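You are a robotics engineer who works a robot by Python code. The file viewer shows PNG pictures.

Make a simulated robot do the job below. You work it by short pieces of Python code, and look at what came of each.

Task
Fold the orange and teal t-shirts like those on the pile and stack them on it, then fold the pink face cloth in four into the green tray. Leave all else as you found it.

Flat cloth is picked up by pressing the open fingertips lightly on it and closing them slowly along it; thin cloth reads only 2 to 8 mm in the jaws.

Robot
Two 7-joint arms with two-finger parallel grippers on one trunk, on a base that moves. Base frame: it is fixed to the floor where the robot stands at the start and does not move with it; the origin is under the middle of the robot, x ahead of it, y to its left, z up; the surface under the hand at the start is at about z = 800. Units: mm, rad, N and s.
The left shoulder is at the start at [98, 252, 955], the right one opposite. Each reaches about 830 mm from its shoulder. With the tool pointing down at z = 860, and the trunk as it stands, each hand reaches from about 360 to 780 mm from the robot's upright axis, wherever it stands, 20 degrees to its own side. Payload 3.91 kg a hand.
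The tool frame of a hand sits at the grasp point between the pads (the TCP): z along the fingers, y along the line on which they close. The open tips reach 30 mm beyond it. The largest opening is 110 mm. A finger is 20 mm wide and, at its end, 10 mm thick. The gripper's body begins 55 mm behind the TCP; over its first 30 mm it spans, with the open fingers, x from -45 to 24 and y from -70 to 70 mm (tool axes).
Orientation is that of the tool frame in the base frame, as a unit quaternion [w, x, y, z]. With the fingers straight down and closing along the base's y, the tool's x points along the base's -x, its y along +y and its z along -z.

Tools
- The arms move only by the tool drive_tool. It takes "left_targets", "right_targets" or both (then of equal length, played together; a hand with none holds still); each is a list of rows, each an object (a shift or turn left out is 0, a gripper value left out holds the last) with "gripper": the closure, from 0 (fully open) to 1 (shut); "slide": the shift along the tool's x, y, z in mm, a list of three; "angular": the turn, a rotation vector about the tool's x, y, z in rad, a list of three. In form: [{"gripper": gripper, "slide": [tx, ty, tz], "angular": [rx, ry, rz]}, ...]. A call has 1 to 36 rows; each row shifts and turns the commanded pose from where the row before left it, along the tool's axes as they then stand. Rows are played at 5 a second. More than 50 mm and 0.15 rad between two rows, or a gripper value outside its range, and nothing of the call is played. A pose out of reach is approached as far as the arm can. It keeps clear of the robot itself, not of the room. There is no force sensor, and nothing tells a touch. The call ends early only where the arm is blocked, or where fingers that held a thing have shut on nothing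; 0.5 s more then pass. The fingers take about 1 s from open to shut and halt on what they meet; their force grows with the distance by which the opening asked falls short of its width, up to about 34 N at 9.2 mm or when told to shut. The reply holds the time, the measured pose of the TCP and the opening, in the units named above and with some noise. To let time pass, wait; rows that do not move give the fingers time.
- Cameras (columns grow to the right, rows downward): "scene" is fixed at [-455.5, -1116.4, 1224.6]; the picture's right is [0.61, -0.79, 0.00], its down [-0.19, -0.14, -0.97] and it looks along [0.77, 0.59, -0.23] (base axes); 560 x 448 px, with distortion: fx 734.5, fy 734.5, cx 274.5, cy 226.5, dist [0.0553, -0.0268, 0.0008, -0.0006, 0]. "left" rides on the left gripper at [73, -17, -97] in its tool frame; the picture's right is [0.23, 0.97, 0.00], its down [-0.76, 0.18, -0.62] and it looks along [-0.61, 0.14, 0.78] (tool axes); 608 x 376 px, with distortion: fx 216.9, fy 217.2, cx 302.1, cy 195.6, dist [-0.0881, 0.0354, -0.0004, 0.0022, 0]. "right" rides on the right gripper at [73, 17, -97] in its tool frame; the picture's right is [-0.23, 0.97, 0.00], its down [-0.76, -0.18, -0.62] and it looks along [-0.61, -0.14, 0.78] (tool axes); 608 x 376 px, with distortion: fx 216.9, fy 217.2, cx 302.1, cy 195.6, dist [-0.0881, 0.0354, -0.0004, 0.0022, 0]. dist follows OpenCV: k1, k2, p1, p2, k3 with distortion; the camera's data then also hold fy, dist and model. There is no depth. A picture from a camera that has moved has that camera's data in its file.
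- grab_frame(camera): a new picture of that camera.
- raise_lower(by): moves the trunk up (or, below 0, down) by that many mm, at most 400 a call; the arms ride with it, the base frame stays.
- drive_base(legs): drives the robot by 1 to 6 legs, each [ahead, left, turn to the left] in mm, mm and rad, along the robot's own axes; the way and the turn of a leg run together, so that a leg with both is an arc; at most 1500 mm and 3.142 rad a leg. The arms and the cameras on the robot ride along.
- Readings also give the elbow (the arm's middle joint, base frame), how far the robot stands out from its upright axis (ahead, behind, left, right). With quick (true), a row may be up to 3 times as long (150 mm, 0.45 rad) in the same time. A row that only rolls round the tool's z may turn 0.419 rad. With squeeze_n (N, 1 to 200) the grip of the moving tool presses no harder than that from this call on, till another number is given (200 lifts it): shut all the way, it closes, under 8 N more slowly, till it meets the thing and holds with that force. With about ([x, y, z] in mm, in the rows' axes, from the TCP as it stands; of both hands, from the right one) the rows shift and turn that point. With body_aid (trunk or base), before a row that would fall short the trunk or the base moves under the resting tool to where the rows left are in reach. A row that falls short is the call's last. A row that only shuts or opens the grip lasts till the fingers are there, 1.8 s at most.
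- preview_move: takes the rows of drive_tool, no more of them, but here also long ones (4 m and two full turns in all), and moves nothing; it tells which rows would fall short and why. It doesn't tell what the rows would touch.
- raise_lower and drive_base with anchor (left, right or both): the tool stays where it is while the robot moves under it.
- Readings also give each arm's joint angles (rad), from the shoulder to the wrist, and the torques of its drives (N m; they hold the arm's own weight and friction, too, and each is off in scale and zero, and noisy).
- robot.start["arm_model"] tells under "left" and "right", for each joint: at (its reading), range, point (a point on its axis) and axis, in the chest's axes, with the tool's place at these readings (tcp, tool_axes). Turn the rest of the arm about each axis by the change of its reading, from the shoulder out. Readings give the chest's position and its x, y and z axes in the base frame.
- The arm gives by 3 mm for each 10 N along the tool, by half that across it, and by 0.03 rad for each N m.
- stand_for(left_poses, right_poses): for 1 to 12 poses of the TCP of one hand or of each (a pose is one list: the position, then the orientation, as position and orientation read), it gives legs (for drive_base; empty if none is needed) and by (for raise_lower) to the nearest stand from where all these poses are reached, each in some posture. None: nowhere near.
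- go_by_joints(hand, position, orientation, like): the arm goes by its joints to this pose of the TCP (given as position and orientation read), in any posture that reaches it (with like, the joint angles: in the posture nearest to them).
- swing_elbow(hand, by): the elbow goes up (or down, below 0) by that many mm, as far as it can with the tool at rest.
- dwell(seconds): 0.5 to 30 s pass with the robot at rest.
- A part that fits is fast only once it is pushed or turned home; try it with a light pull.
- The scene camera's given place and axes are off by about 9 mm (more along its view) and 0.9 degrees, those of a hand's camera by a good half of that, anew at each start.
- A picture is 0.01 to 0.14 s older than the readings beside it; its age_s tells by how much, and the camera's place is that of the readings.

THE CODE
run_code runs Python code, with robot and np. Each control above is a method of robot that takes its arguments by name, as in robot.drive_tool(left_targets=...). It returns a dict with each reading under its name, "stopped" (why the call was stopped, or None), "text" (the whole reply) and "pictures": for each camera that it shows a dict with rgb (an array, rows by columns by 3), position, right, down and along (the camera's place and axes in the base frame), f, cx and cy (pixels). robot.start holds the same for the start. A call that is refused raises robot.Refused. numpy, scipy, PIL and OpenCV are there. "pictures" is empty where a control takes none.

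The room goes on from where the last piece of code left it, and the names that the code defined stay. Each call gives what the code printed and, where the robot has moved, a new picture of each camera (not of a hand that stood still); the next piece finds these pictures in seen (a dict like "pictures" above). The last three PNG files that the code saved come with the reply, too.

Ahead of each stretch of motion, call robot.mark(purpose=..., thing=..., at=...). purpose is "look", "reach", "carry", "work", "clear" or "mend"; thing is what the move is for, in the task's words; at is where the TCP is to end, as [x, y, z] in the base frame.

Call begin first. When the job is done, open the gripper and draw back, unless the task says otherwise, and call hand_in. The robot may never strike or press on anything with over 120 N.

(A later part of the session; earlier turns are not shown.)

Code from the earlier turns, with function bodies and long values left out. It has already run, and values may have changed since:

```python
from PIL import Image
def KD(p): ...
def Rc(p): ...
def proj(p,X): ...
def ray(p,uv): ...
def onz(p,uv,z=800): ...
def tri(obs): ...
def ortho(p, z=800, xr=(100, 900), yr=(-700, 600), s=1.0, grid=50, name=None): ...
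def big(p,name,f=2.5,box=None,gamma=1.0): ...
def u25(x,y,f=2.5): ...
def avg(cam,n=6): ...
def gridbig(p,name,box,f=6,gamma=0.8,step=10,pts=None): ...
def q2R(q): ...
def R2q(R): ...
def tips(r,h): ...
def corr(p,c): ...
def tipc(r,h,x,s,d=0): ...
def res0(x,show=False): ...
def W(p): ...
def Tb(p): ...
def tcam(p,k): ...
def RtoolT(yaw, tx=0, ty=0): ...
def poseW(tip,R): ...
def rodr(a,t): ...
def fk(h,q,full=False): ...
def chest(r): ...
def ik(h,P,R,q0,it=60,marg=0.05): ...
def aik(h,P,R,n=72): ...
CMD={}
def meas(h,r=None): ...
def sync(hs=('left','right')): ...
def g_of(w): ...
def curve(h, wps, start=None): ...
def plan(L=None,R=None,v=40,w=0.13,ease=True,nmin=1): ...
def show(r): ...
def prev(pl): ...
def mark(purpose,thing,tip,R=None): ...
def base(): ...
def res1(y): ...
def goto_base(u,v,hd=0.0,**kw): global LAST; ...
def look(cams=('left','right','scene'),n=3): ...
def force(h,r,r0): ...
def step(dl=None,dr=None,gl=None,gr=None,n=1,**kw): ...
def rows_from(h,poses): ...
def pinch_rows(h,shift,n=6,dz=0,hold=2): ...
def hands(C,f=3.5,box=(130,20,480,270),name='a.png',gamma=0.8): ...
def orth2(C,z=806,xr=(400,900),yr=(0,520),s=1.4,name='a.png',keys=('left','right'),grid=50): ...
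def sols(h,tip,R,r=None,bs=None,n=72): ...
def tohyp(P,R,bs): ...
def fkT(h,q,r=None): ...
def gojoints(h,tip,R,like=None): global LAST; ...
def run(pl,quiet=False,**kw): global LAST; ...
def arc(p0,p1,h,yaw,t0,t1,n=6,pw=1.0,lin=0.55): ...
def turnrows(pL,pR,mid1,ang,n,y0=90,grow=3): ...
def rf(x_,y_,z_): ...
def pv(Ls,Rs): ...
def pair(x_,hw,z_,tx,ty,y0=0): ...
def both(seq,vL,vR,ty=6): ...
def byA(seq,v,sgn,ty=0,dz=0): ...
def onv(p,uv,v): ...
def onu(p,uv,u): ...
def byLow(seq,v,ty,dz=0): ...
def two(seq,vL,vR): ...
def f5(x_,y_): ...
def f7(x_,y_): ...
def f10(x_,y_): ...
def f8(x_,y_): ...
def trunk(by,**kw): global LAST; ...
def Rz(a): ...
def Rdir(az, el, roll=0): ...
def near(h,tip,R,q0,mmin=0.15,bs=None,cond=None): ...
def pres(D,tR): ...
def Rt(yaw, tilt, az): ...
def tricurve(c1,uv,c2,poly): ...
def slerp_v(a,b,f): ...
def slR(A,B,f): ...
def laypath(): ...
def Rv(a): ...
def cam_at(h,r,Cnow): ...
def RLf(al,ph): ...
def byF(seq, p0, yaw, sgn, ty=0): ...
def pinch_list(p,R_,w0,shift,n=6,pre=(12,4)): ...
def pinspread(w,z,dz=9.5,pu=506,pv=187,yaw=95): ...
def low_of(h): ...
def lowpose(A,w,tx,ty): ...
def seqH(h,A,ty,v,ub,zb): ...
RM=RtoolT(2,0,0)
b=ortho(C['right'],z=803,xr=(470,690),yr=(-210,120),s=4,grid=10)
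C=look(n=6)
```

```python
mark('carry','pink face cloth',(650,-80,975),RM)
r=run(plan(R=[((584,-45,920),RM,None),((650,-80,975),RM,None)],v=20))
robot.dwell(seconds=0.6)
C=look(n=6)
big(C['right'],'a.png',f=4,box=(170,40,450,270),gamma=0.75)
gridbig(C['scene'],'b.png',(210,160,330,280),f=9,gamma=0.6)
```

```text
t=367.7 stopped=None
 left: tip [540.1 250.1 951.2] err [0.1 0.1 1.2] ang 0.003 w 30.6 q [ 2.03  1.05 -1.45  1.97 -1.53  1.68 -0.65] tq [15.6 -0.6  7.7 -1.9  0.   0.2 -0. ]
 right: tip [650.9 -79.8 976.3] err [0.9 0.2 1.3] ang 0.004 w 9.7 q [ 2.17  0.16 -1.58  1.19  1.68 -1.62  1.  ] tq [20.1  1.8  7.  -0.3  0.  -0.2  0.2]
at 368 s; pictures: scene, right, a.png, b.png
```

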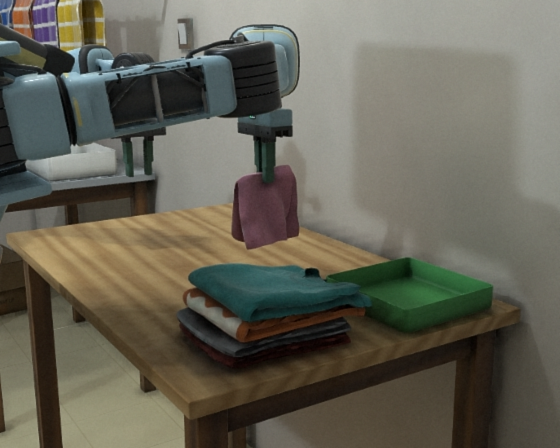

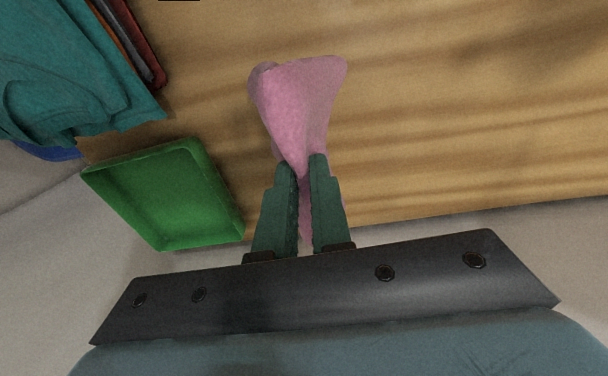

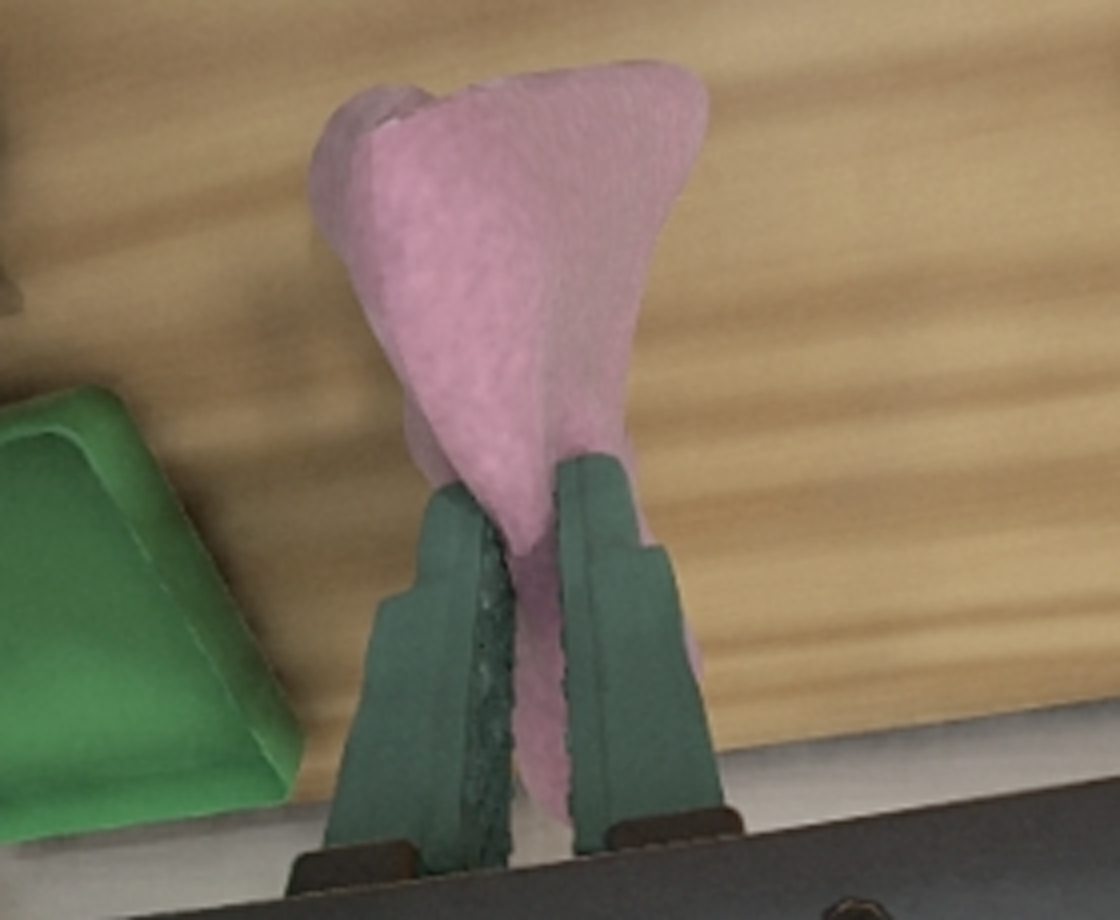

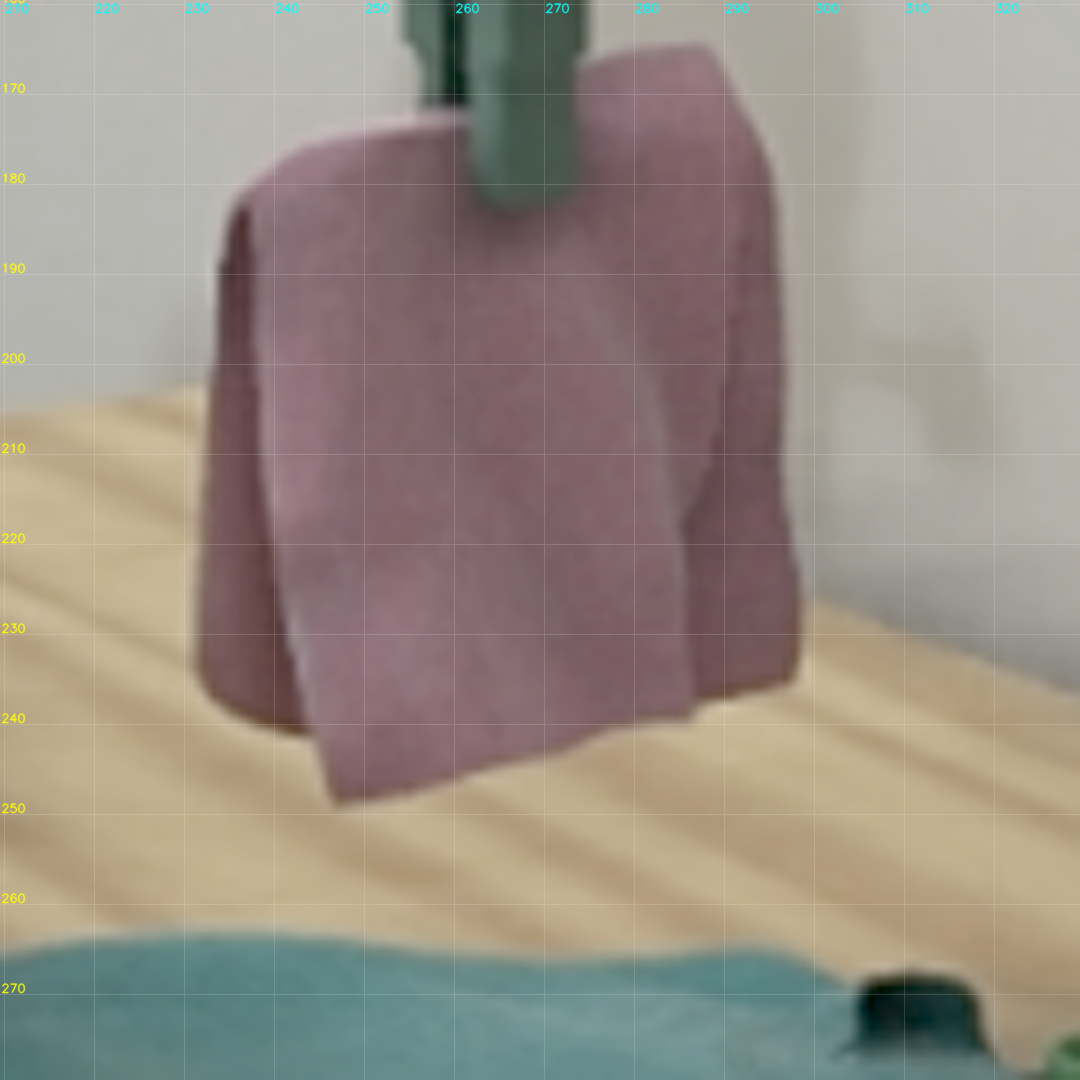

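```python
Rr3=RtoolT(103,0,0);RL4=Rdir(-75,10,0)
L=[((600,140,975),slR(CMD['left'][1],RL4,0.55),None),((650,22,978),RL4,g_of(30))]
Rr=[((657,-88,1025),RtoolT(55,0,0),None),((662,-95,1060),Rr3,None)]
pl=plan(L=L,R=Rr,v=35,w=0.14)
p_=prev(pl);print(len(pl['left']))
if 'every row' in p_['text']:
    mark('mend','pink face cloth',(650,22,978),RL4)
    r=run(pl)
    robot.dwell(seconds=0.6)
    C=look(n=6)
    big(C['right'],'a.png',f=4,box=(170,40,450,270),gamma=0.75)
    gridbig(C['scene'],'b.png',(190,110,330,240),f=8,gamma=0.6)
    gridbig(C['left'],'c.png',(230,0,420,200),f=6,gamma=0.75)
```

```text
preview: every row is in reach
14
t=371.9 stopped=None
 left: tip [649.4  22.3 979.3] err [-0.6  0.3  1.3] ang 0.007 w 30.6 q [ 1.43  0.81 -1.05  1.7  -0.86  0.6  -1.14] tq [17.4  3.7  7.8  1.5  0.3 -0.3  0.1]
 right: tip [ 661.8  -94.6 1060.7] err [-0.2  0.4  0.7] ang 0.003 w 7.9 q [ 2.26  0.13 -1.47  1.05  1.69 -1.8  -0.86] tq [20.1  1.5  5.7 -0.7  0.1 -0.2  0. ]
at 373 s; pictures: scene, right, left, a.png, b.png, c.png
```

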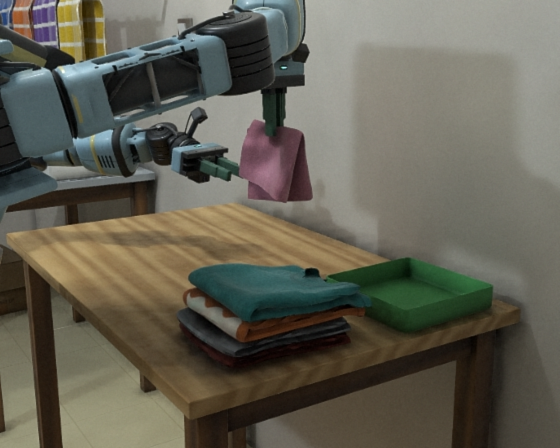

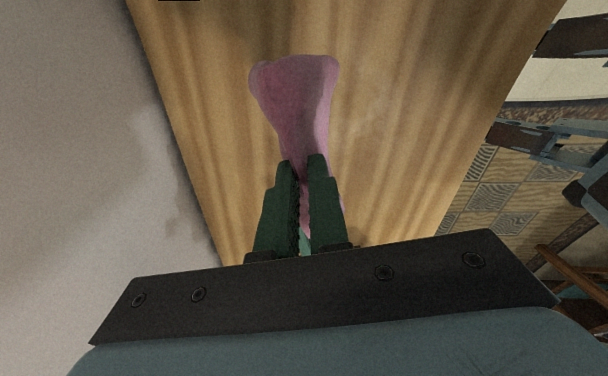

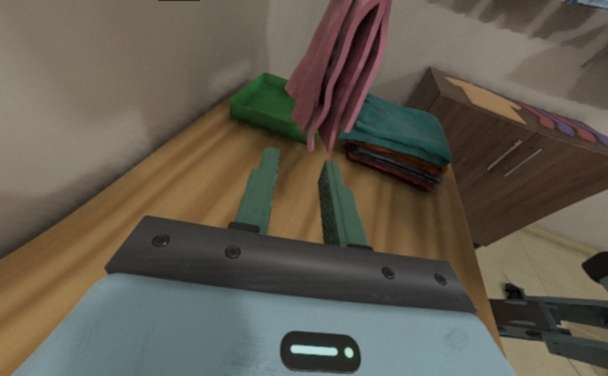

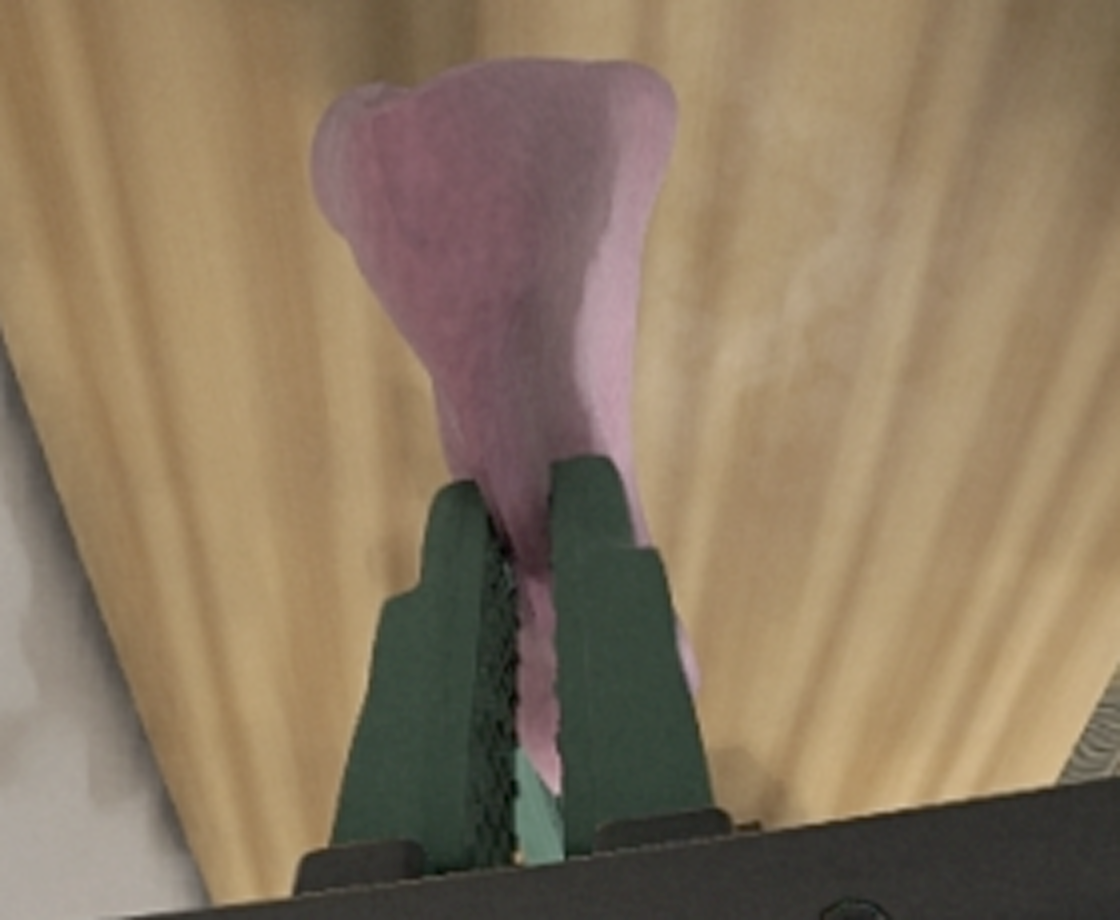

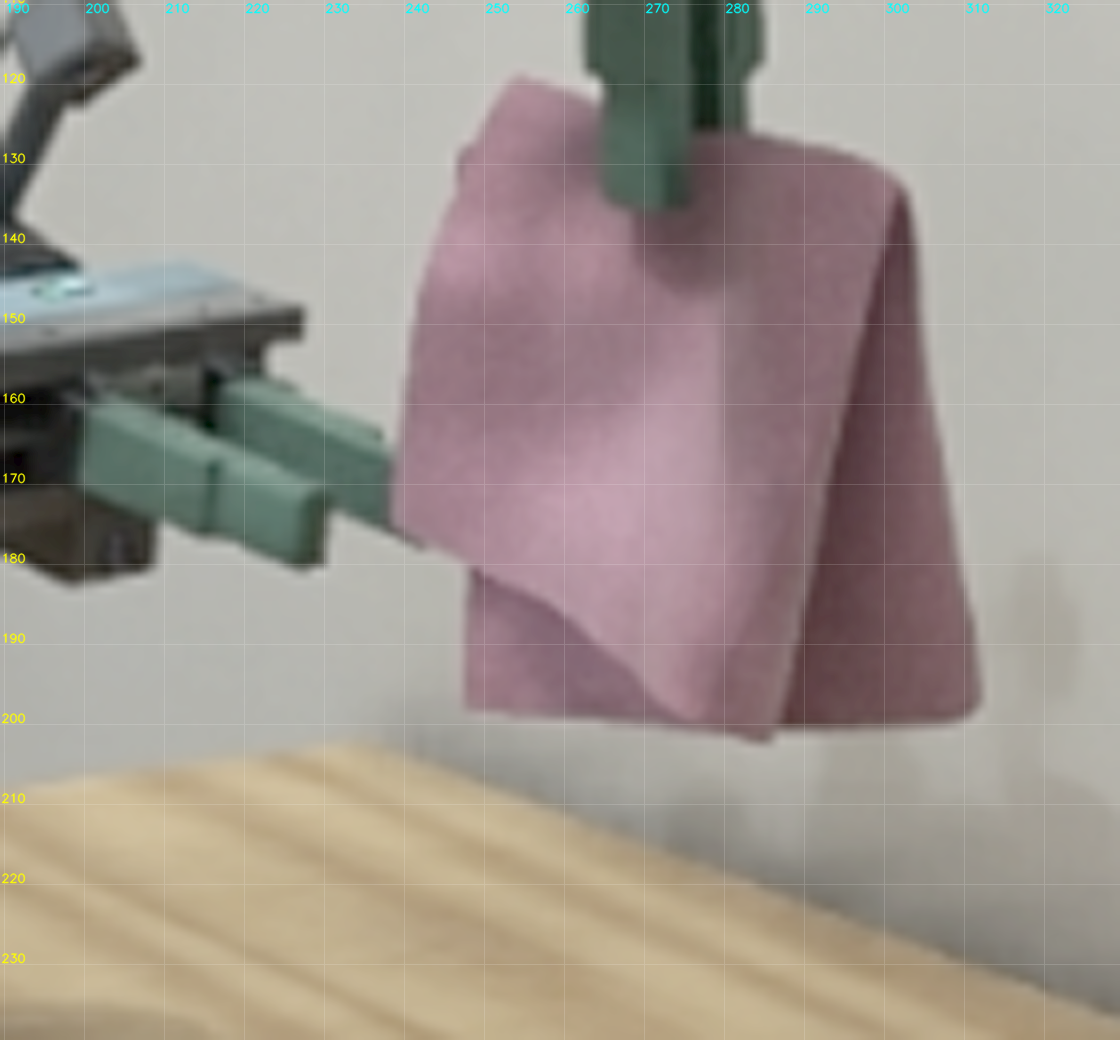

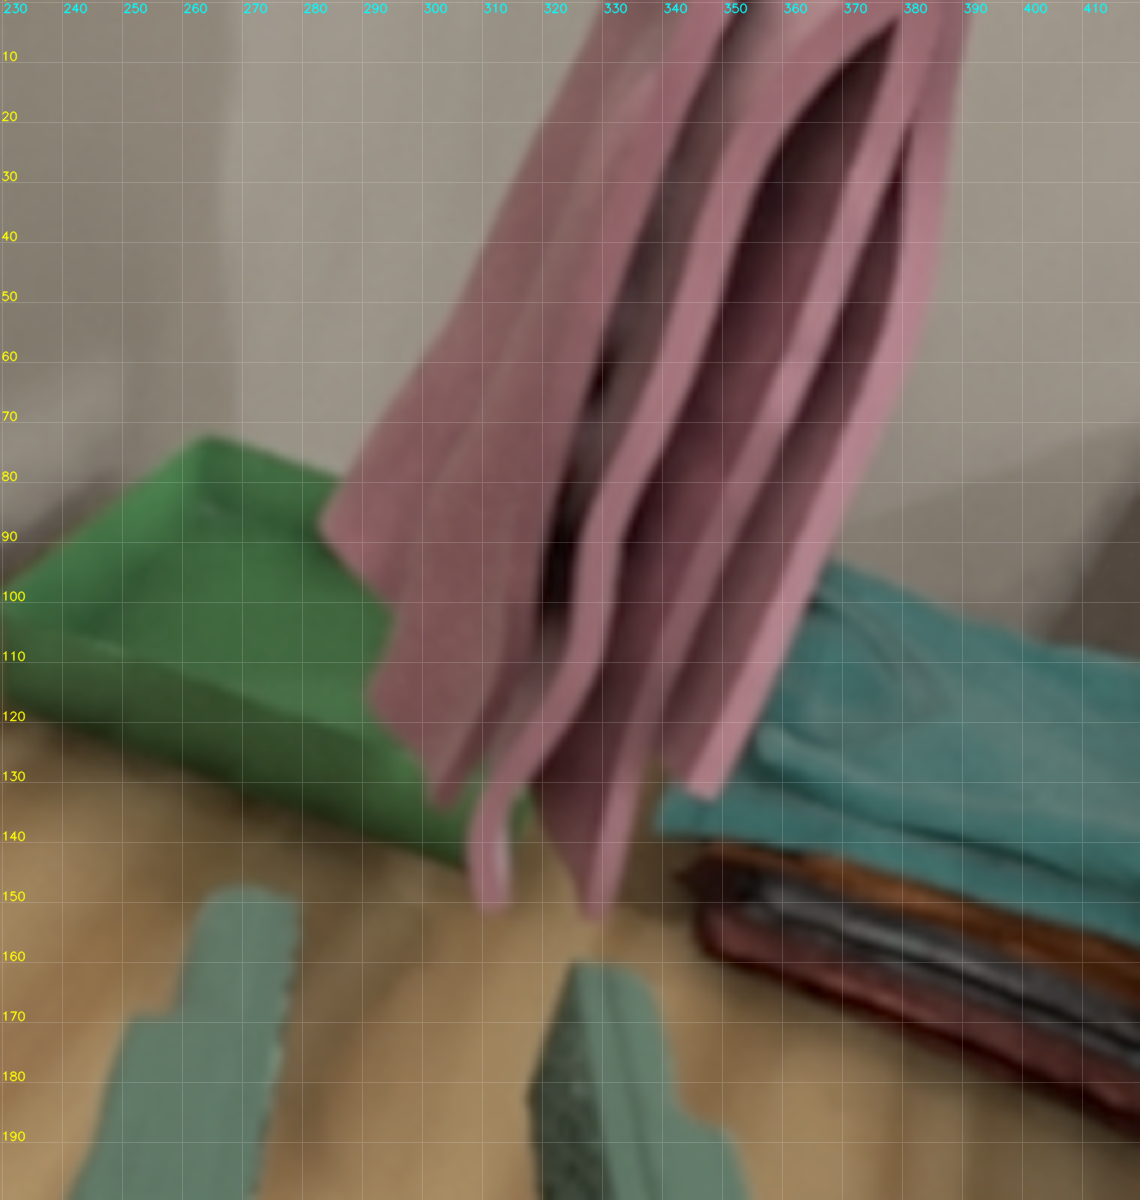

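```python
S=C['scene'];Lc=C['left']
print('tipR',meas('right')[0])
print('outerL',tri([(S,(238.5,175.5)),(Lc,(347,133))]))
print('innerL?',tri([(S,(247.5,198)),(Lc,(329,153))]))
print('innerR?',tri([(S,(247.5,198)),(Lc,(311,151))]))
print('inner crest',tri([(S,(247,128)),(Lc,(380,0))]))
print('foldR',tri([(S,(312,199)),(Lc,(283,87))]))
C2=look(n=8)
print((np.abs(C2['left']['rgb'].astype(float)-C['left']['rgb']).max(2)>30).sum(),(np.abs(C2['scene']['rgb'].astype(float)-C['scene']['rgb']).max(2)>30).sum())
gridbig(C2['scene'],'b.png',(220,110,320,210),f=11,gamma=0.8)
gridbig(C2['left'],'c.png',(270,0,400,170),f=7,gamma=0.75)
r=robot.dwell(seconds=0.5);print(r['right_gripper_width'])
```

```text
tipR [ 661.842  -94.604 1060.7  ]
outerL (array([623.33 , -30.573, 984.533]), [1.7, 1.7])
innerL? (array([630.245, -50.958, 945.031]), [1.8, 1.8])
innerR? (array([643.39 , -37.603, 944.357]), [7.5, 7.5])
inner crest (array([ 638.962,  -34.424, 1070.625]), [0.4, 0.4])
foldR (array([ 715.465, -137.861,  952.132]), [5.0, 5.0])
38 4
7.9
at 374 s; pictures: scene, b.png, c.png
```

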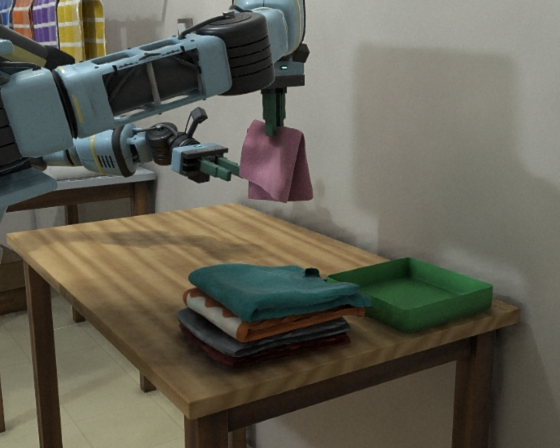

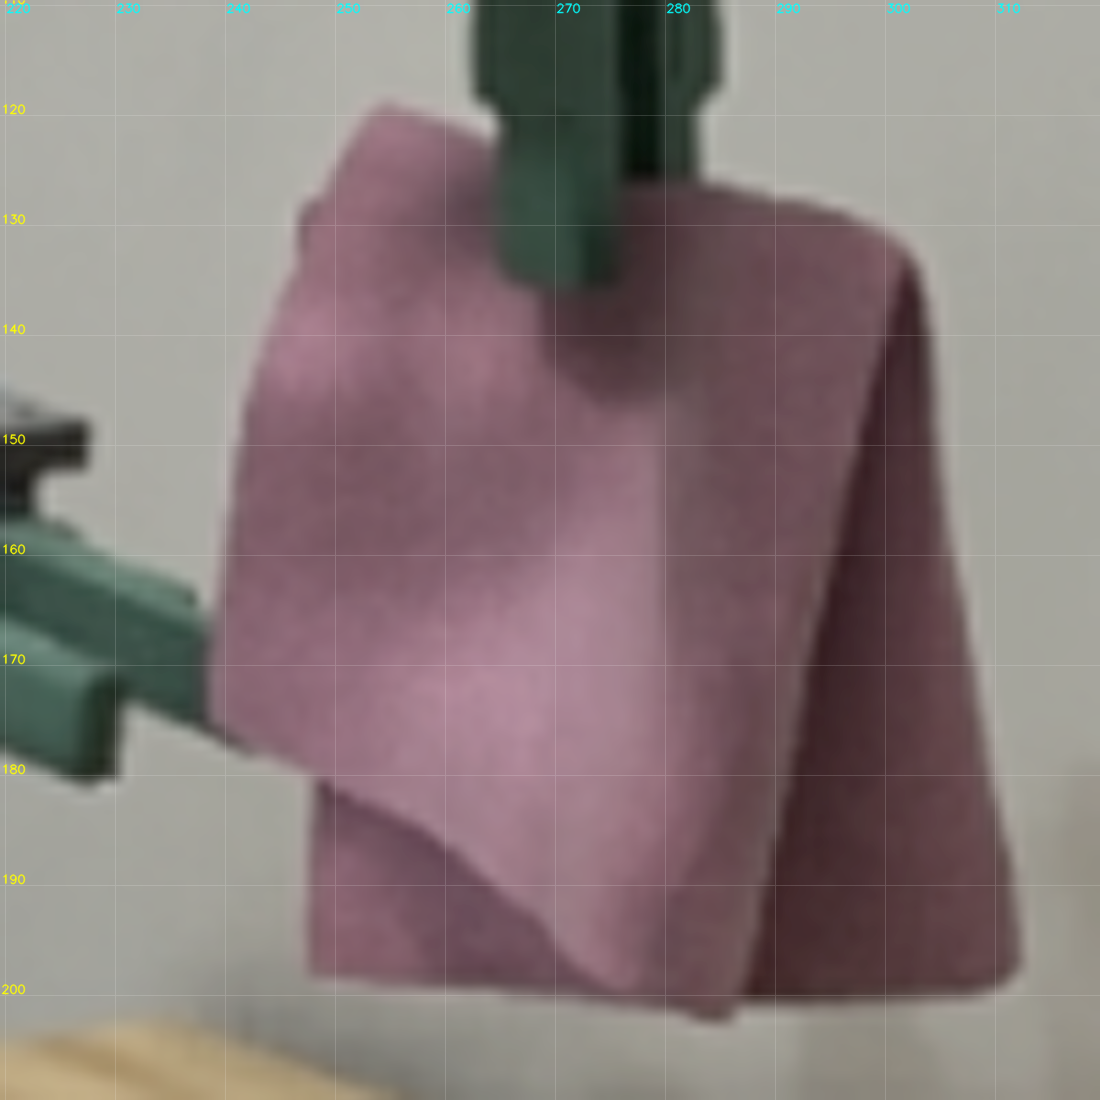

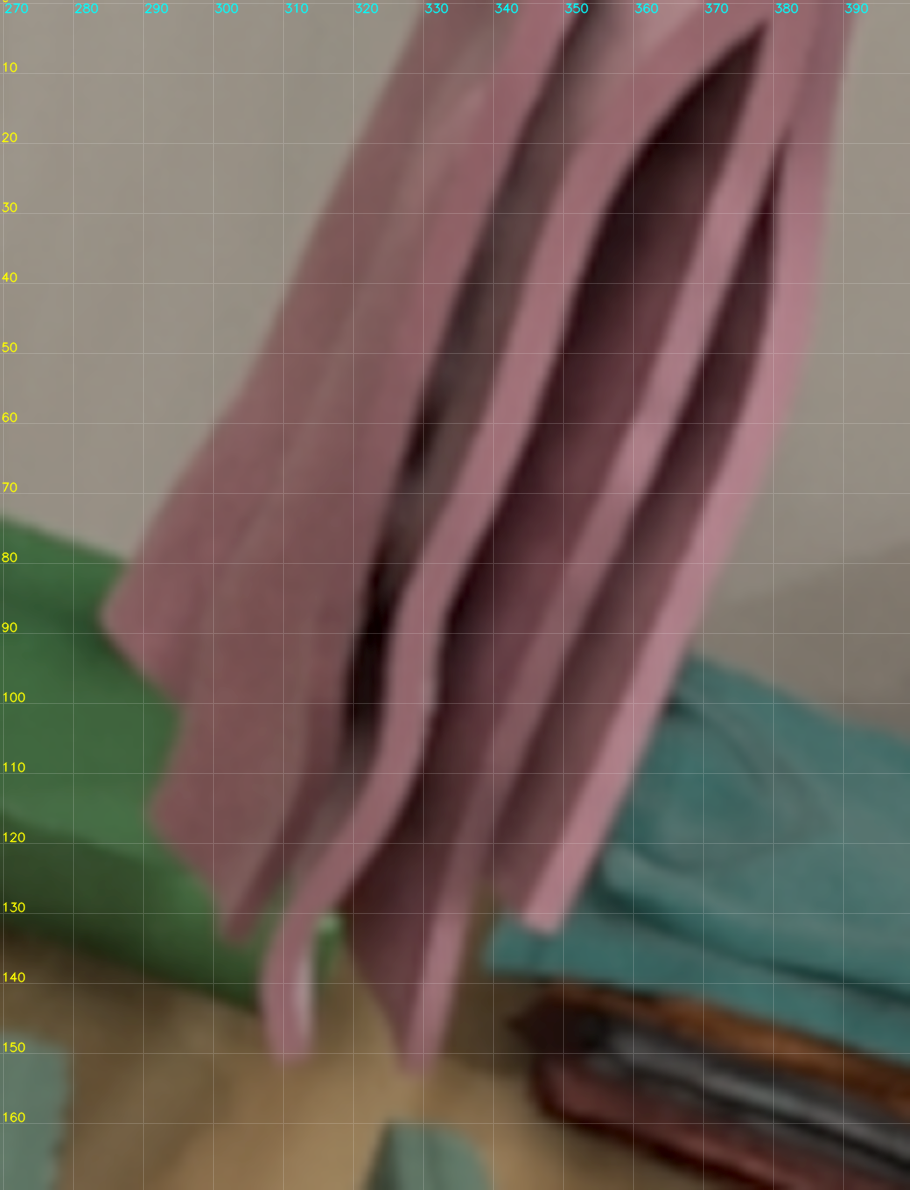

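```python
Lc=C2['left']
t,R_=meas('right')
for nm,uv in [('fold',(283.5,87)),('mid',(295,101)),('kink',(291,116)),('cornerOR',(303,134)),('cornerIR',(311,151)),('cornerIL',(329,153)),('cornerOL',(347,133))]:
    print(nm,[ (z,(R_.T@(onz(Lc,uv,z)-t)).round(0)[:2].tolist()) for z in (945,955,965,975,985)])
for uv in [(273,155),(277,135),(263,105),(249,80)]:
    print(uv,[ (z,(R_.T@(onz(C2['right'],uv,z)-t)).round(0)[:2].tolist()) for z in (945,960,975)])
gridbig(C2['right'],'a.png',(235,45,365,260),f=6,gamma=0.65)
```

```text
fold [(945, [83.0, -46.0]), (955, [59.0, -45.0]), (965, [35.0, -43.0]), (975, [11.0, -42.0]), (985, [-13.0, -40.0])]
mid [(945, [49.0, -26.0]), (955, [27.0, -26.0]), (965, [6.0, -26.0]), (975, [-15.0, -26.0]), (985, [-37.0, -26.0])]
kink [(945, [7.0, -27.0]), (955, [-11.0, -27.0]), (965, [-29.0, -27.0]), (975, [-47.0, -27.0]), (985, [-66.0, -27.0])]
cornerOR [(945, [-25.0, -10.0]), (955, [-40.0, -11.0]), (965, [-56.0, -12.0]), (975, [-72.0, -14.0]), (985, [-88.0, -15.0])]
cornerIR [(945, [-52.0, 1.0]), (955, [-65.0, -1.0]), (965, [-79.0, -4.0]), (975, [-93.0, -6.0]), (985, [-107.0, -8.0])]
cornerIL [(945, [-48.0, 20.0]), (955, [-62.0, 16.0]), (965, [-76.0, 13.0]), (975, [-90.0, 9.0]), (985, [-104.0, 6.0])]
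cornerOL [(945, [1.0, 44.0]), (955, [-16.0, 38.0]), (965, [-34.0, 33.0]), (975, [-52.0, 28.0]), (985, [-70.0, 22.0])]
(273, 155) [(945, [-39.0, -46.0]), (960, [-32.0, -42.0]), (975, [-25.0, -38.0])]
(277, 135) [(945, [-15.0, -34.0]), (960, [-10.0, -31.0]), (975, [-4.0, -27.0])]
(263, 105) [(945, [21.0, -39.0]), (960, [24.0, -35.0]), (975, [27.0, -32.0])]
(249, 80) [(945, [47.0, -45.0]), (960, [49.0, -41.0]), (975, [50.0, -37.0])]
at 374 s; pictures: a.png
```

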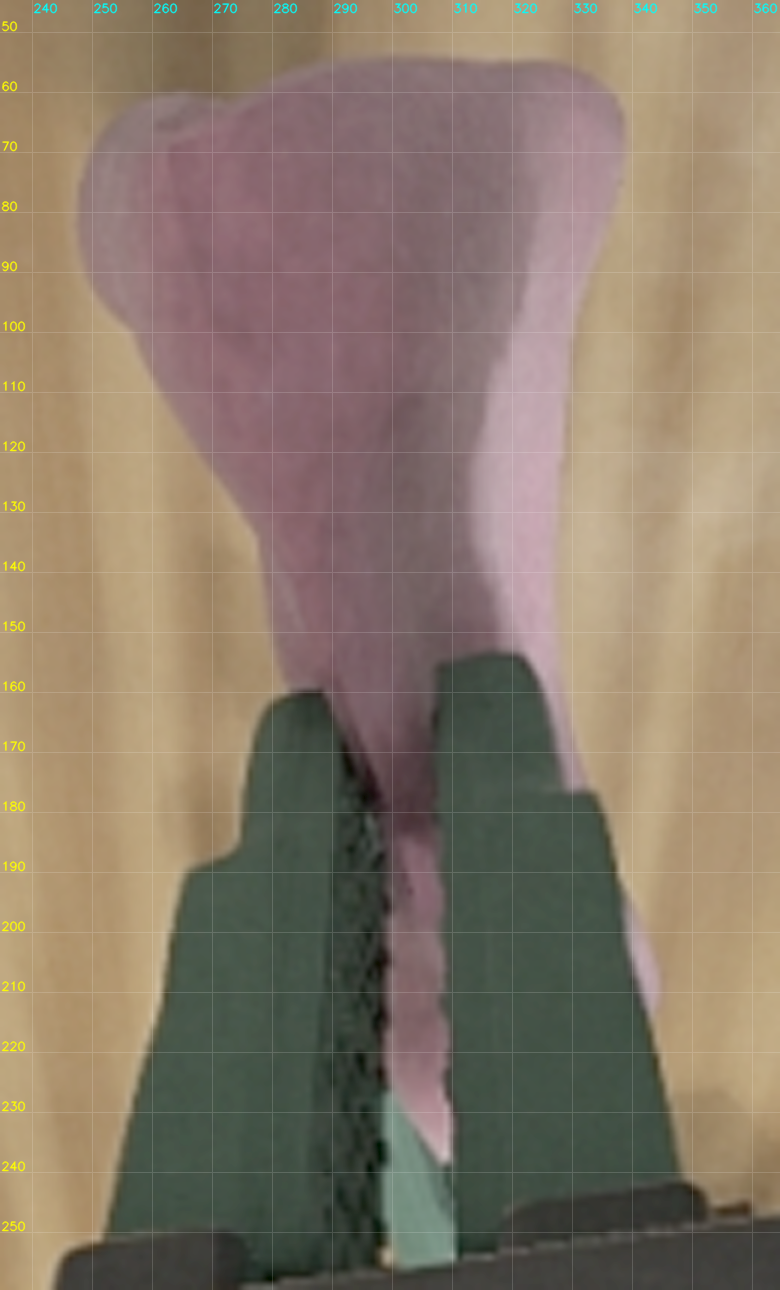

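```python
mark('carry','pink face cloth',(755,-185,975),RM)
Rr=[((690,-103,1020),RtoolT(55,0,0),None),((727,-110,975),RtoolT(2,-3,0),None)]
pl=plan(R=Rr,v=14,w=0.1)
p_=prev(pl);print(len(pl['right']))
if 'every row' in p_['text']:
    r=run(pl)
    r=goto_base(102,-120,0.0)
    C=look(n=6)
    hands(C,f=1.6,box=(0,0,608,376),name='a.png')
    gridbig(C['scene'],'b.png',(280,160,420,290),f=8,gamma=0.7)
```

```text
preview: every row is in reach
19
t=378.0 stopped=None
 left: tip [649.6  22.1 979.3] err [-0.4  0.1  1.3] ang 0.007 w 30.6 q [ 1.43  0.81 -1.05  1.7  -0.87  0.6  -1.14] tq [17.2  3.2  8.   1.4  0.4 -0.3  0. ]
 right: tip [ 727.3 -110.2  976.8] err [ 0.3 -0.2  1.8] ang 0.006 w 7.9 q [ 2.14  0.04 -1.54  0.7   1.65 -1.64  0.64] tq [20.9  1.1  4.6 -0.2  0.1 -0.   0.3]
t=379.6 stopped=None
 left: tip [677.  -52.  979.2] err [0. 0. 0.] ang 0.000 w 30.6 q [ 1.43  0.81 -1.05  1.7  -0.87  0.6  -1.14] tq [17.1  2.9  7.9  1.3  0.4 -0.3  0. ]
 right: tip [ 755.1 -183.9  976.3] err [0. 0. 0.] ang 0.000 w 7.9 q [ 2.14  0.04 -1.54  0.7   1.65 -1.64  0.64] tq [21.6  1.4  4.6 -0.2  0.2 -0.   0.3]
base [  99.694 -128.296   -0.004]
at 380 s; pictures: scene, right, left, a.png, b.png
```

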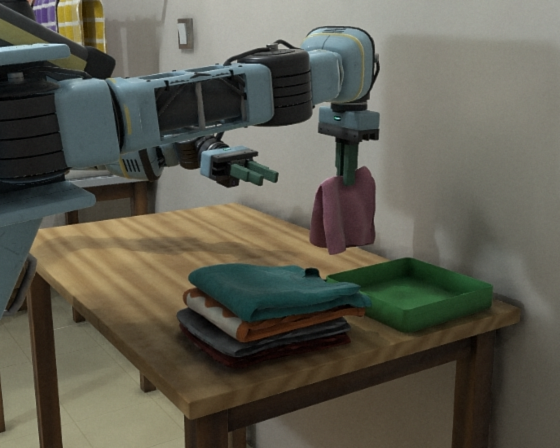

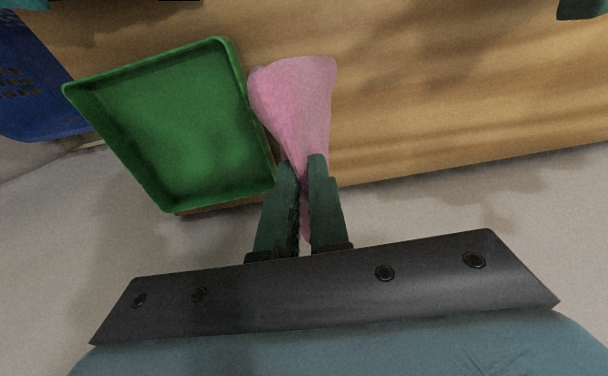

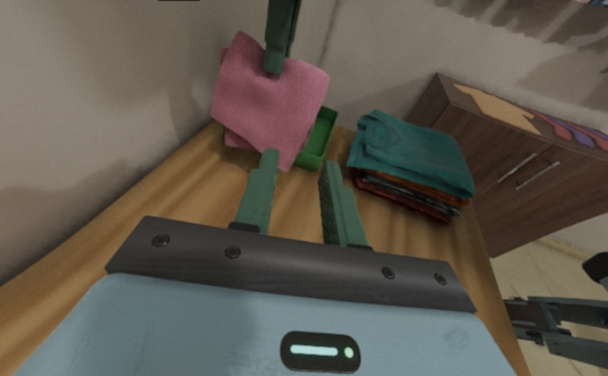

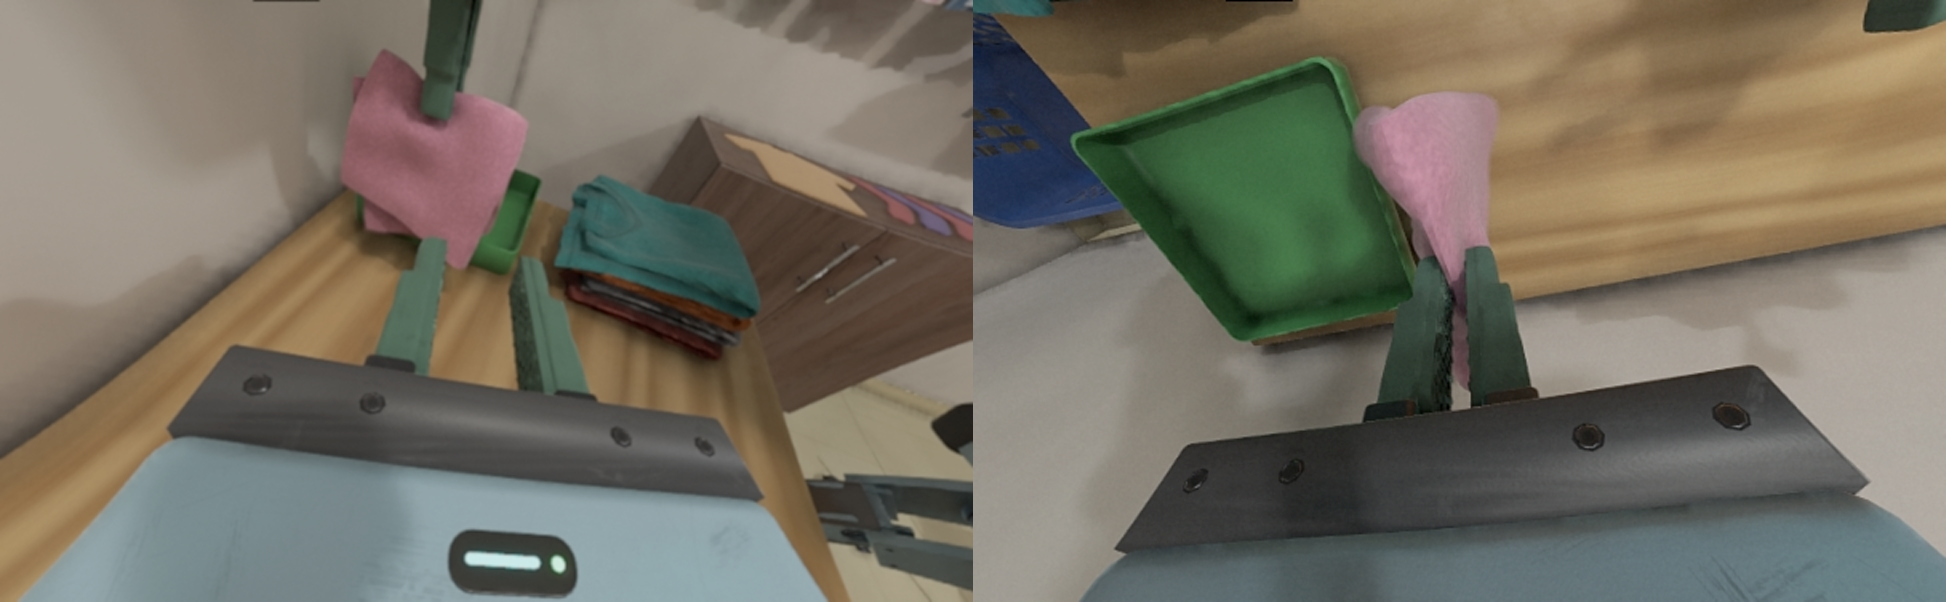

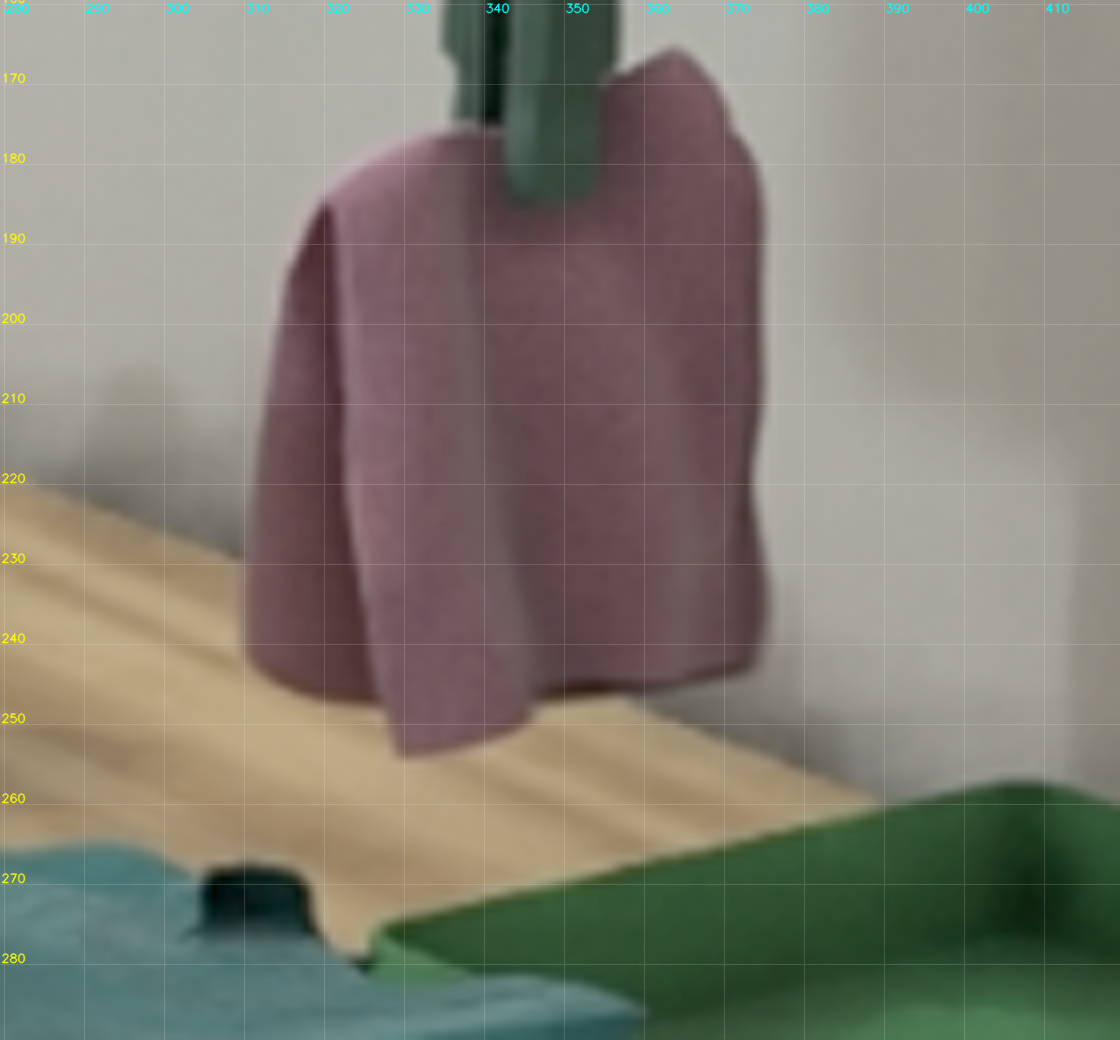

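```python
C=look(n=6)
b=ortho(C['right'],z=843,xr=(630,900),yr=(-470,-200),s=3.5,grid=10)
b2=ortho(C['right'],z=802,xr=(630,900),yr=(-470,-200),s=3.5,grid=10)
Image.fromarray((255*(np.hstack([b,b2])/255.)**0.7).astype(np.uint8)).save('b.png')
gridbig(C['left'],'c.png',(195,20,350,185),f=7,gamma=0.75)
print('rim corner',tri([(C['scene'],(407,308.5)),(C['right'],(64,86))]),tri([(C['scene'],(492,285)),(C['right'],(168,211))]),tri([(C['scene'],(327,276)),(C['right'],(219,38))]))
```

```text
rim corner (array([ 677.072, -431.104,  839.4  ]), [2.0, 2.0]) (array([ 866.76 , -422.351,  837.706]), [2.4, 2.4]) (array([ 668.8  , -246.087,  840.802]), [0.4, 0.4])
at 382 s; pictures: b.png, c.png
```

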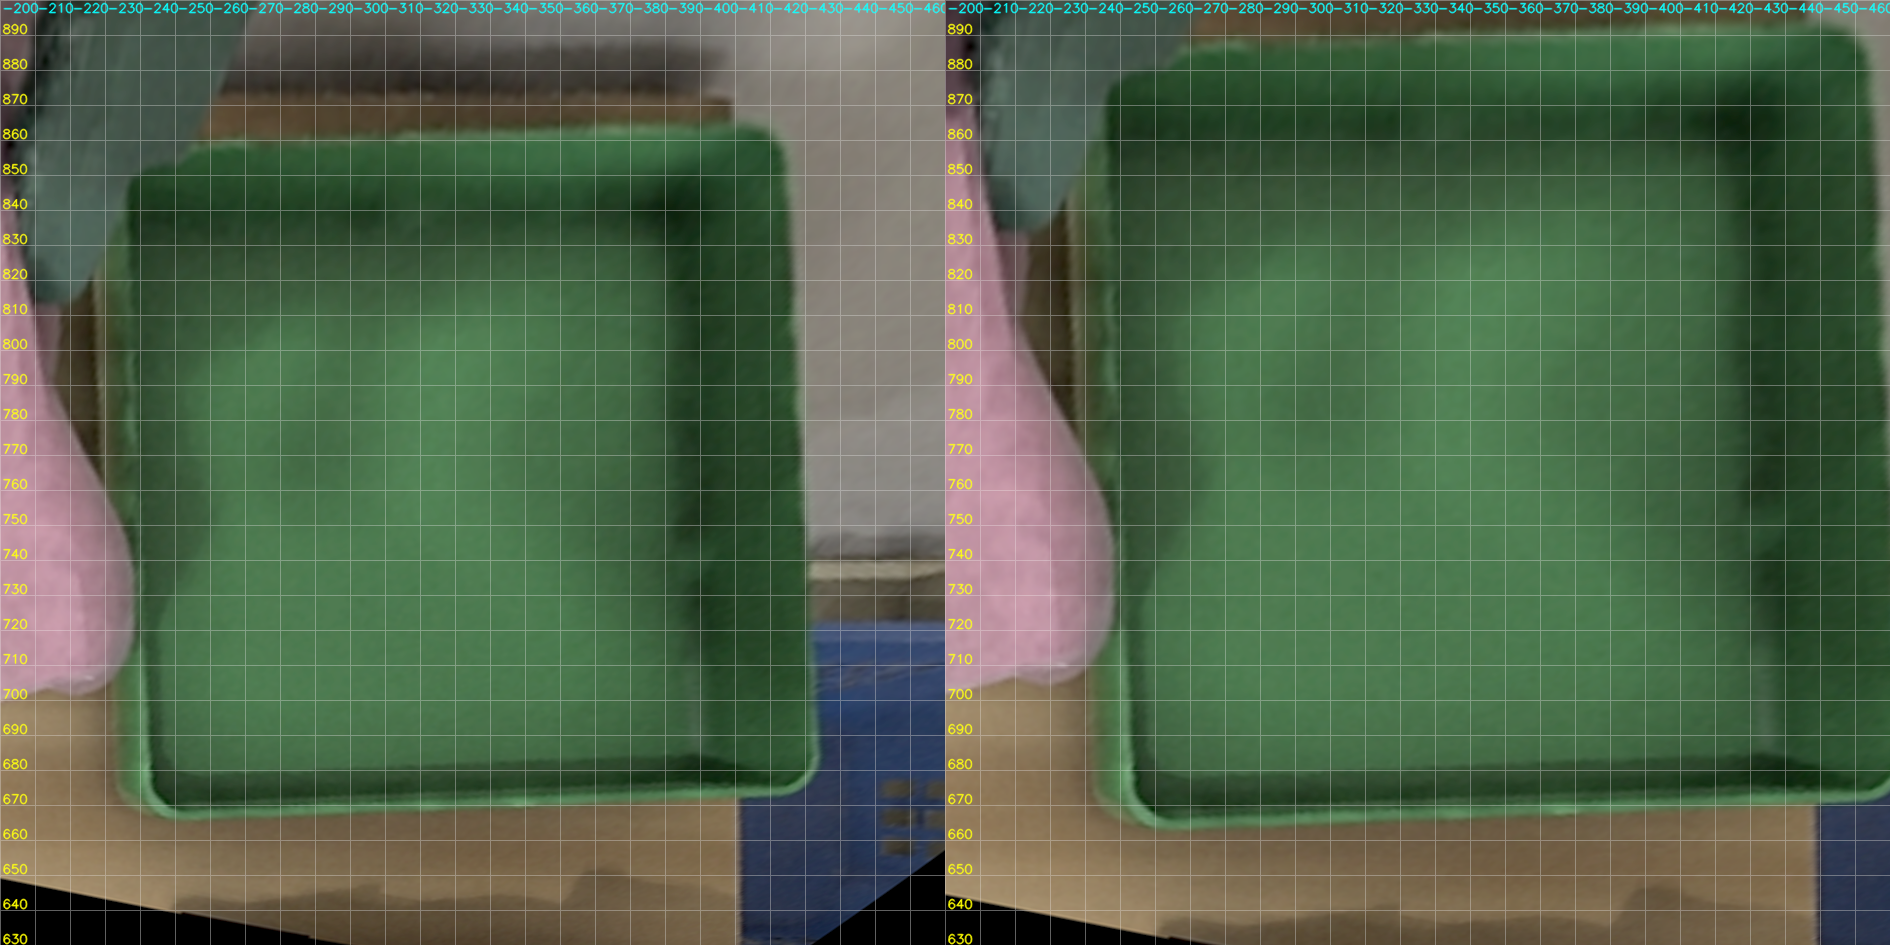

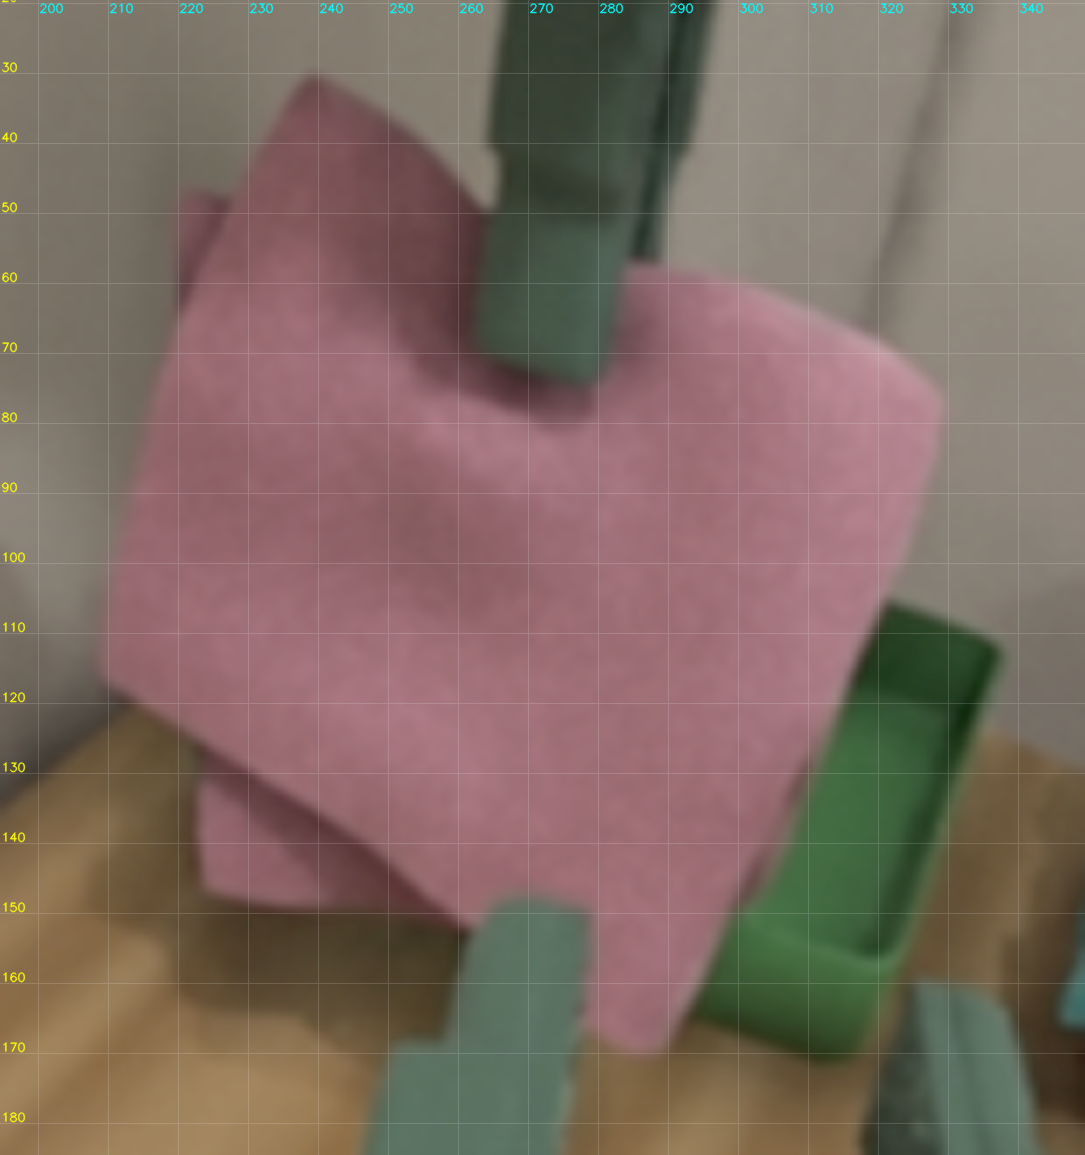

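```python
seq=[(758,-240,928,-12),(761,-300,888,-24),(763,-343,860,-30),(764,-362,845,-31)]
Rr=[((u,v,z),RtoolT(2,t,0),None) for u,v,z,t in seq]
pl=plan(R=Rr,v=[20,18,12,8],w=0.1)
p_=prev(pl);print(len(pl['right']))
if 'every row' in p_['text']:
    mark('carry','pink face cloth',(764,-376,822),RtoolT(2,-31,0))
    r=run(pl)
    C=look(n=6)
    big(C['right'],'a.png',f=2.6,gamma=0.7)
    gridbig(C['left'],'c.png',(230,60,380,180),f=8,gamma=0.75)
    gridbig(C['scene'],'b.png',(320,220,500,340),f=7,gamma=0.7)
```

```text
preview: every row is in reach
17
t=387.1 stopped=None
 left: tip [676.8 -52.  979.3] err [-0.2  0.   0.1] ang 0.000 w 30.6 q [ 1.43  0.81 -1.05  1.7  -0.87  0.6  -1.14] tq [17.4  3.   8.   1.4  0.4 -0.4  0. ]
 right: tip [ 763.2 -362.4  845.2] err [-0.8 -0.4  0.2] ang 0.005 w 7.9 q [ 1.79  0.5  -1.31  0.74  1.86 -1.41  0.12] tq [20.5  2.2  5.2  1.5  0.7  0.   0.2]
at 387 s; pictures: scene, right, a.png, c.png, b.png
```

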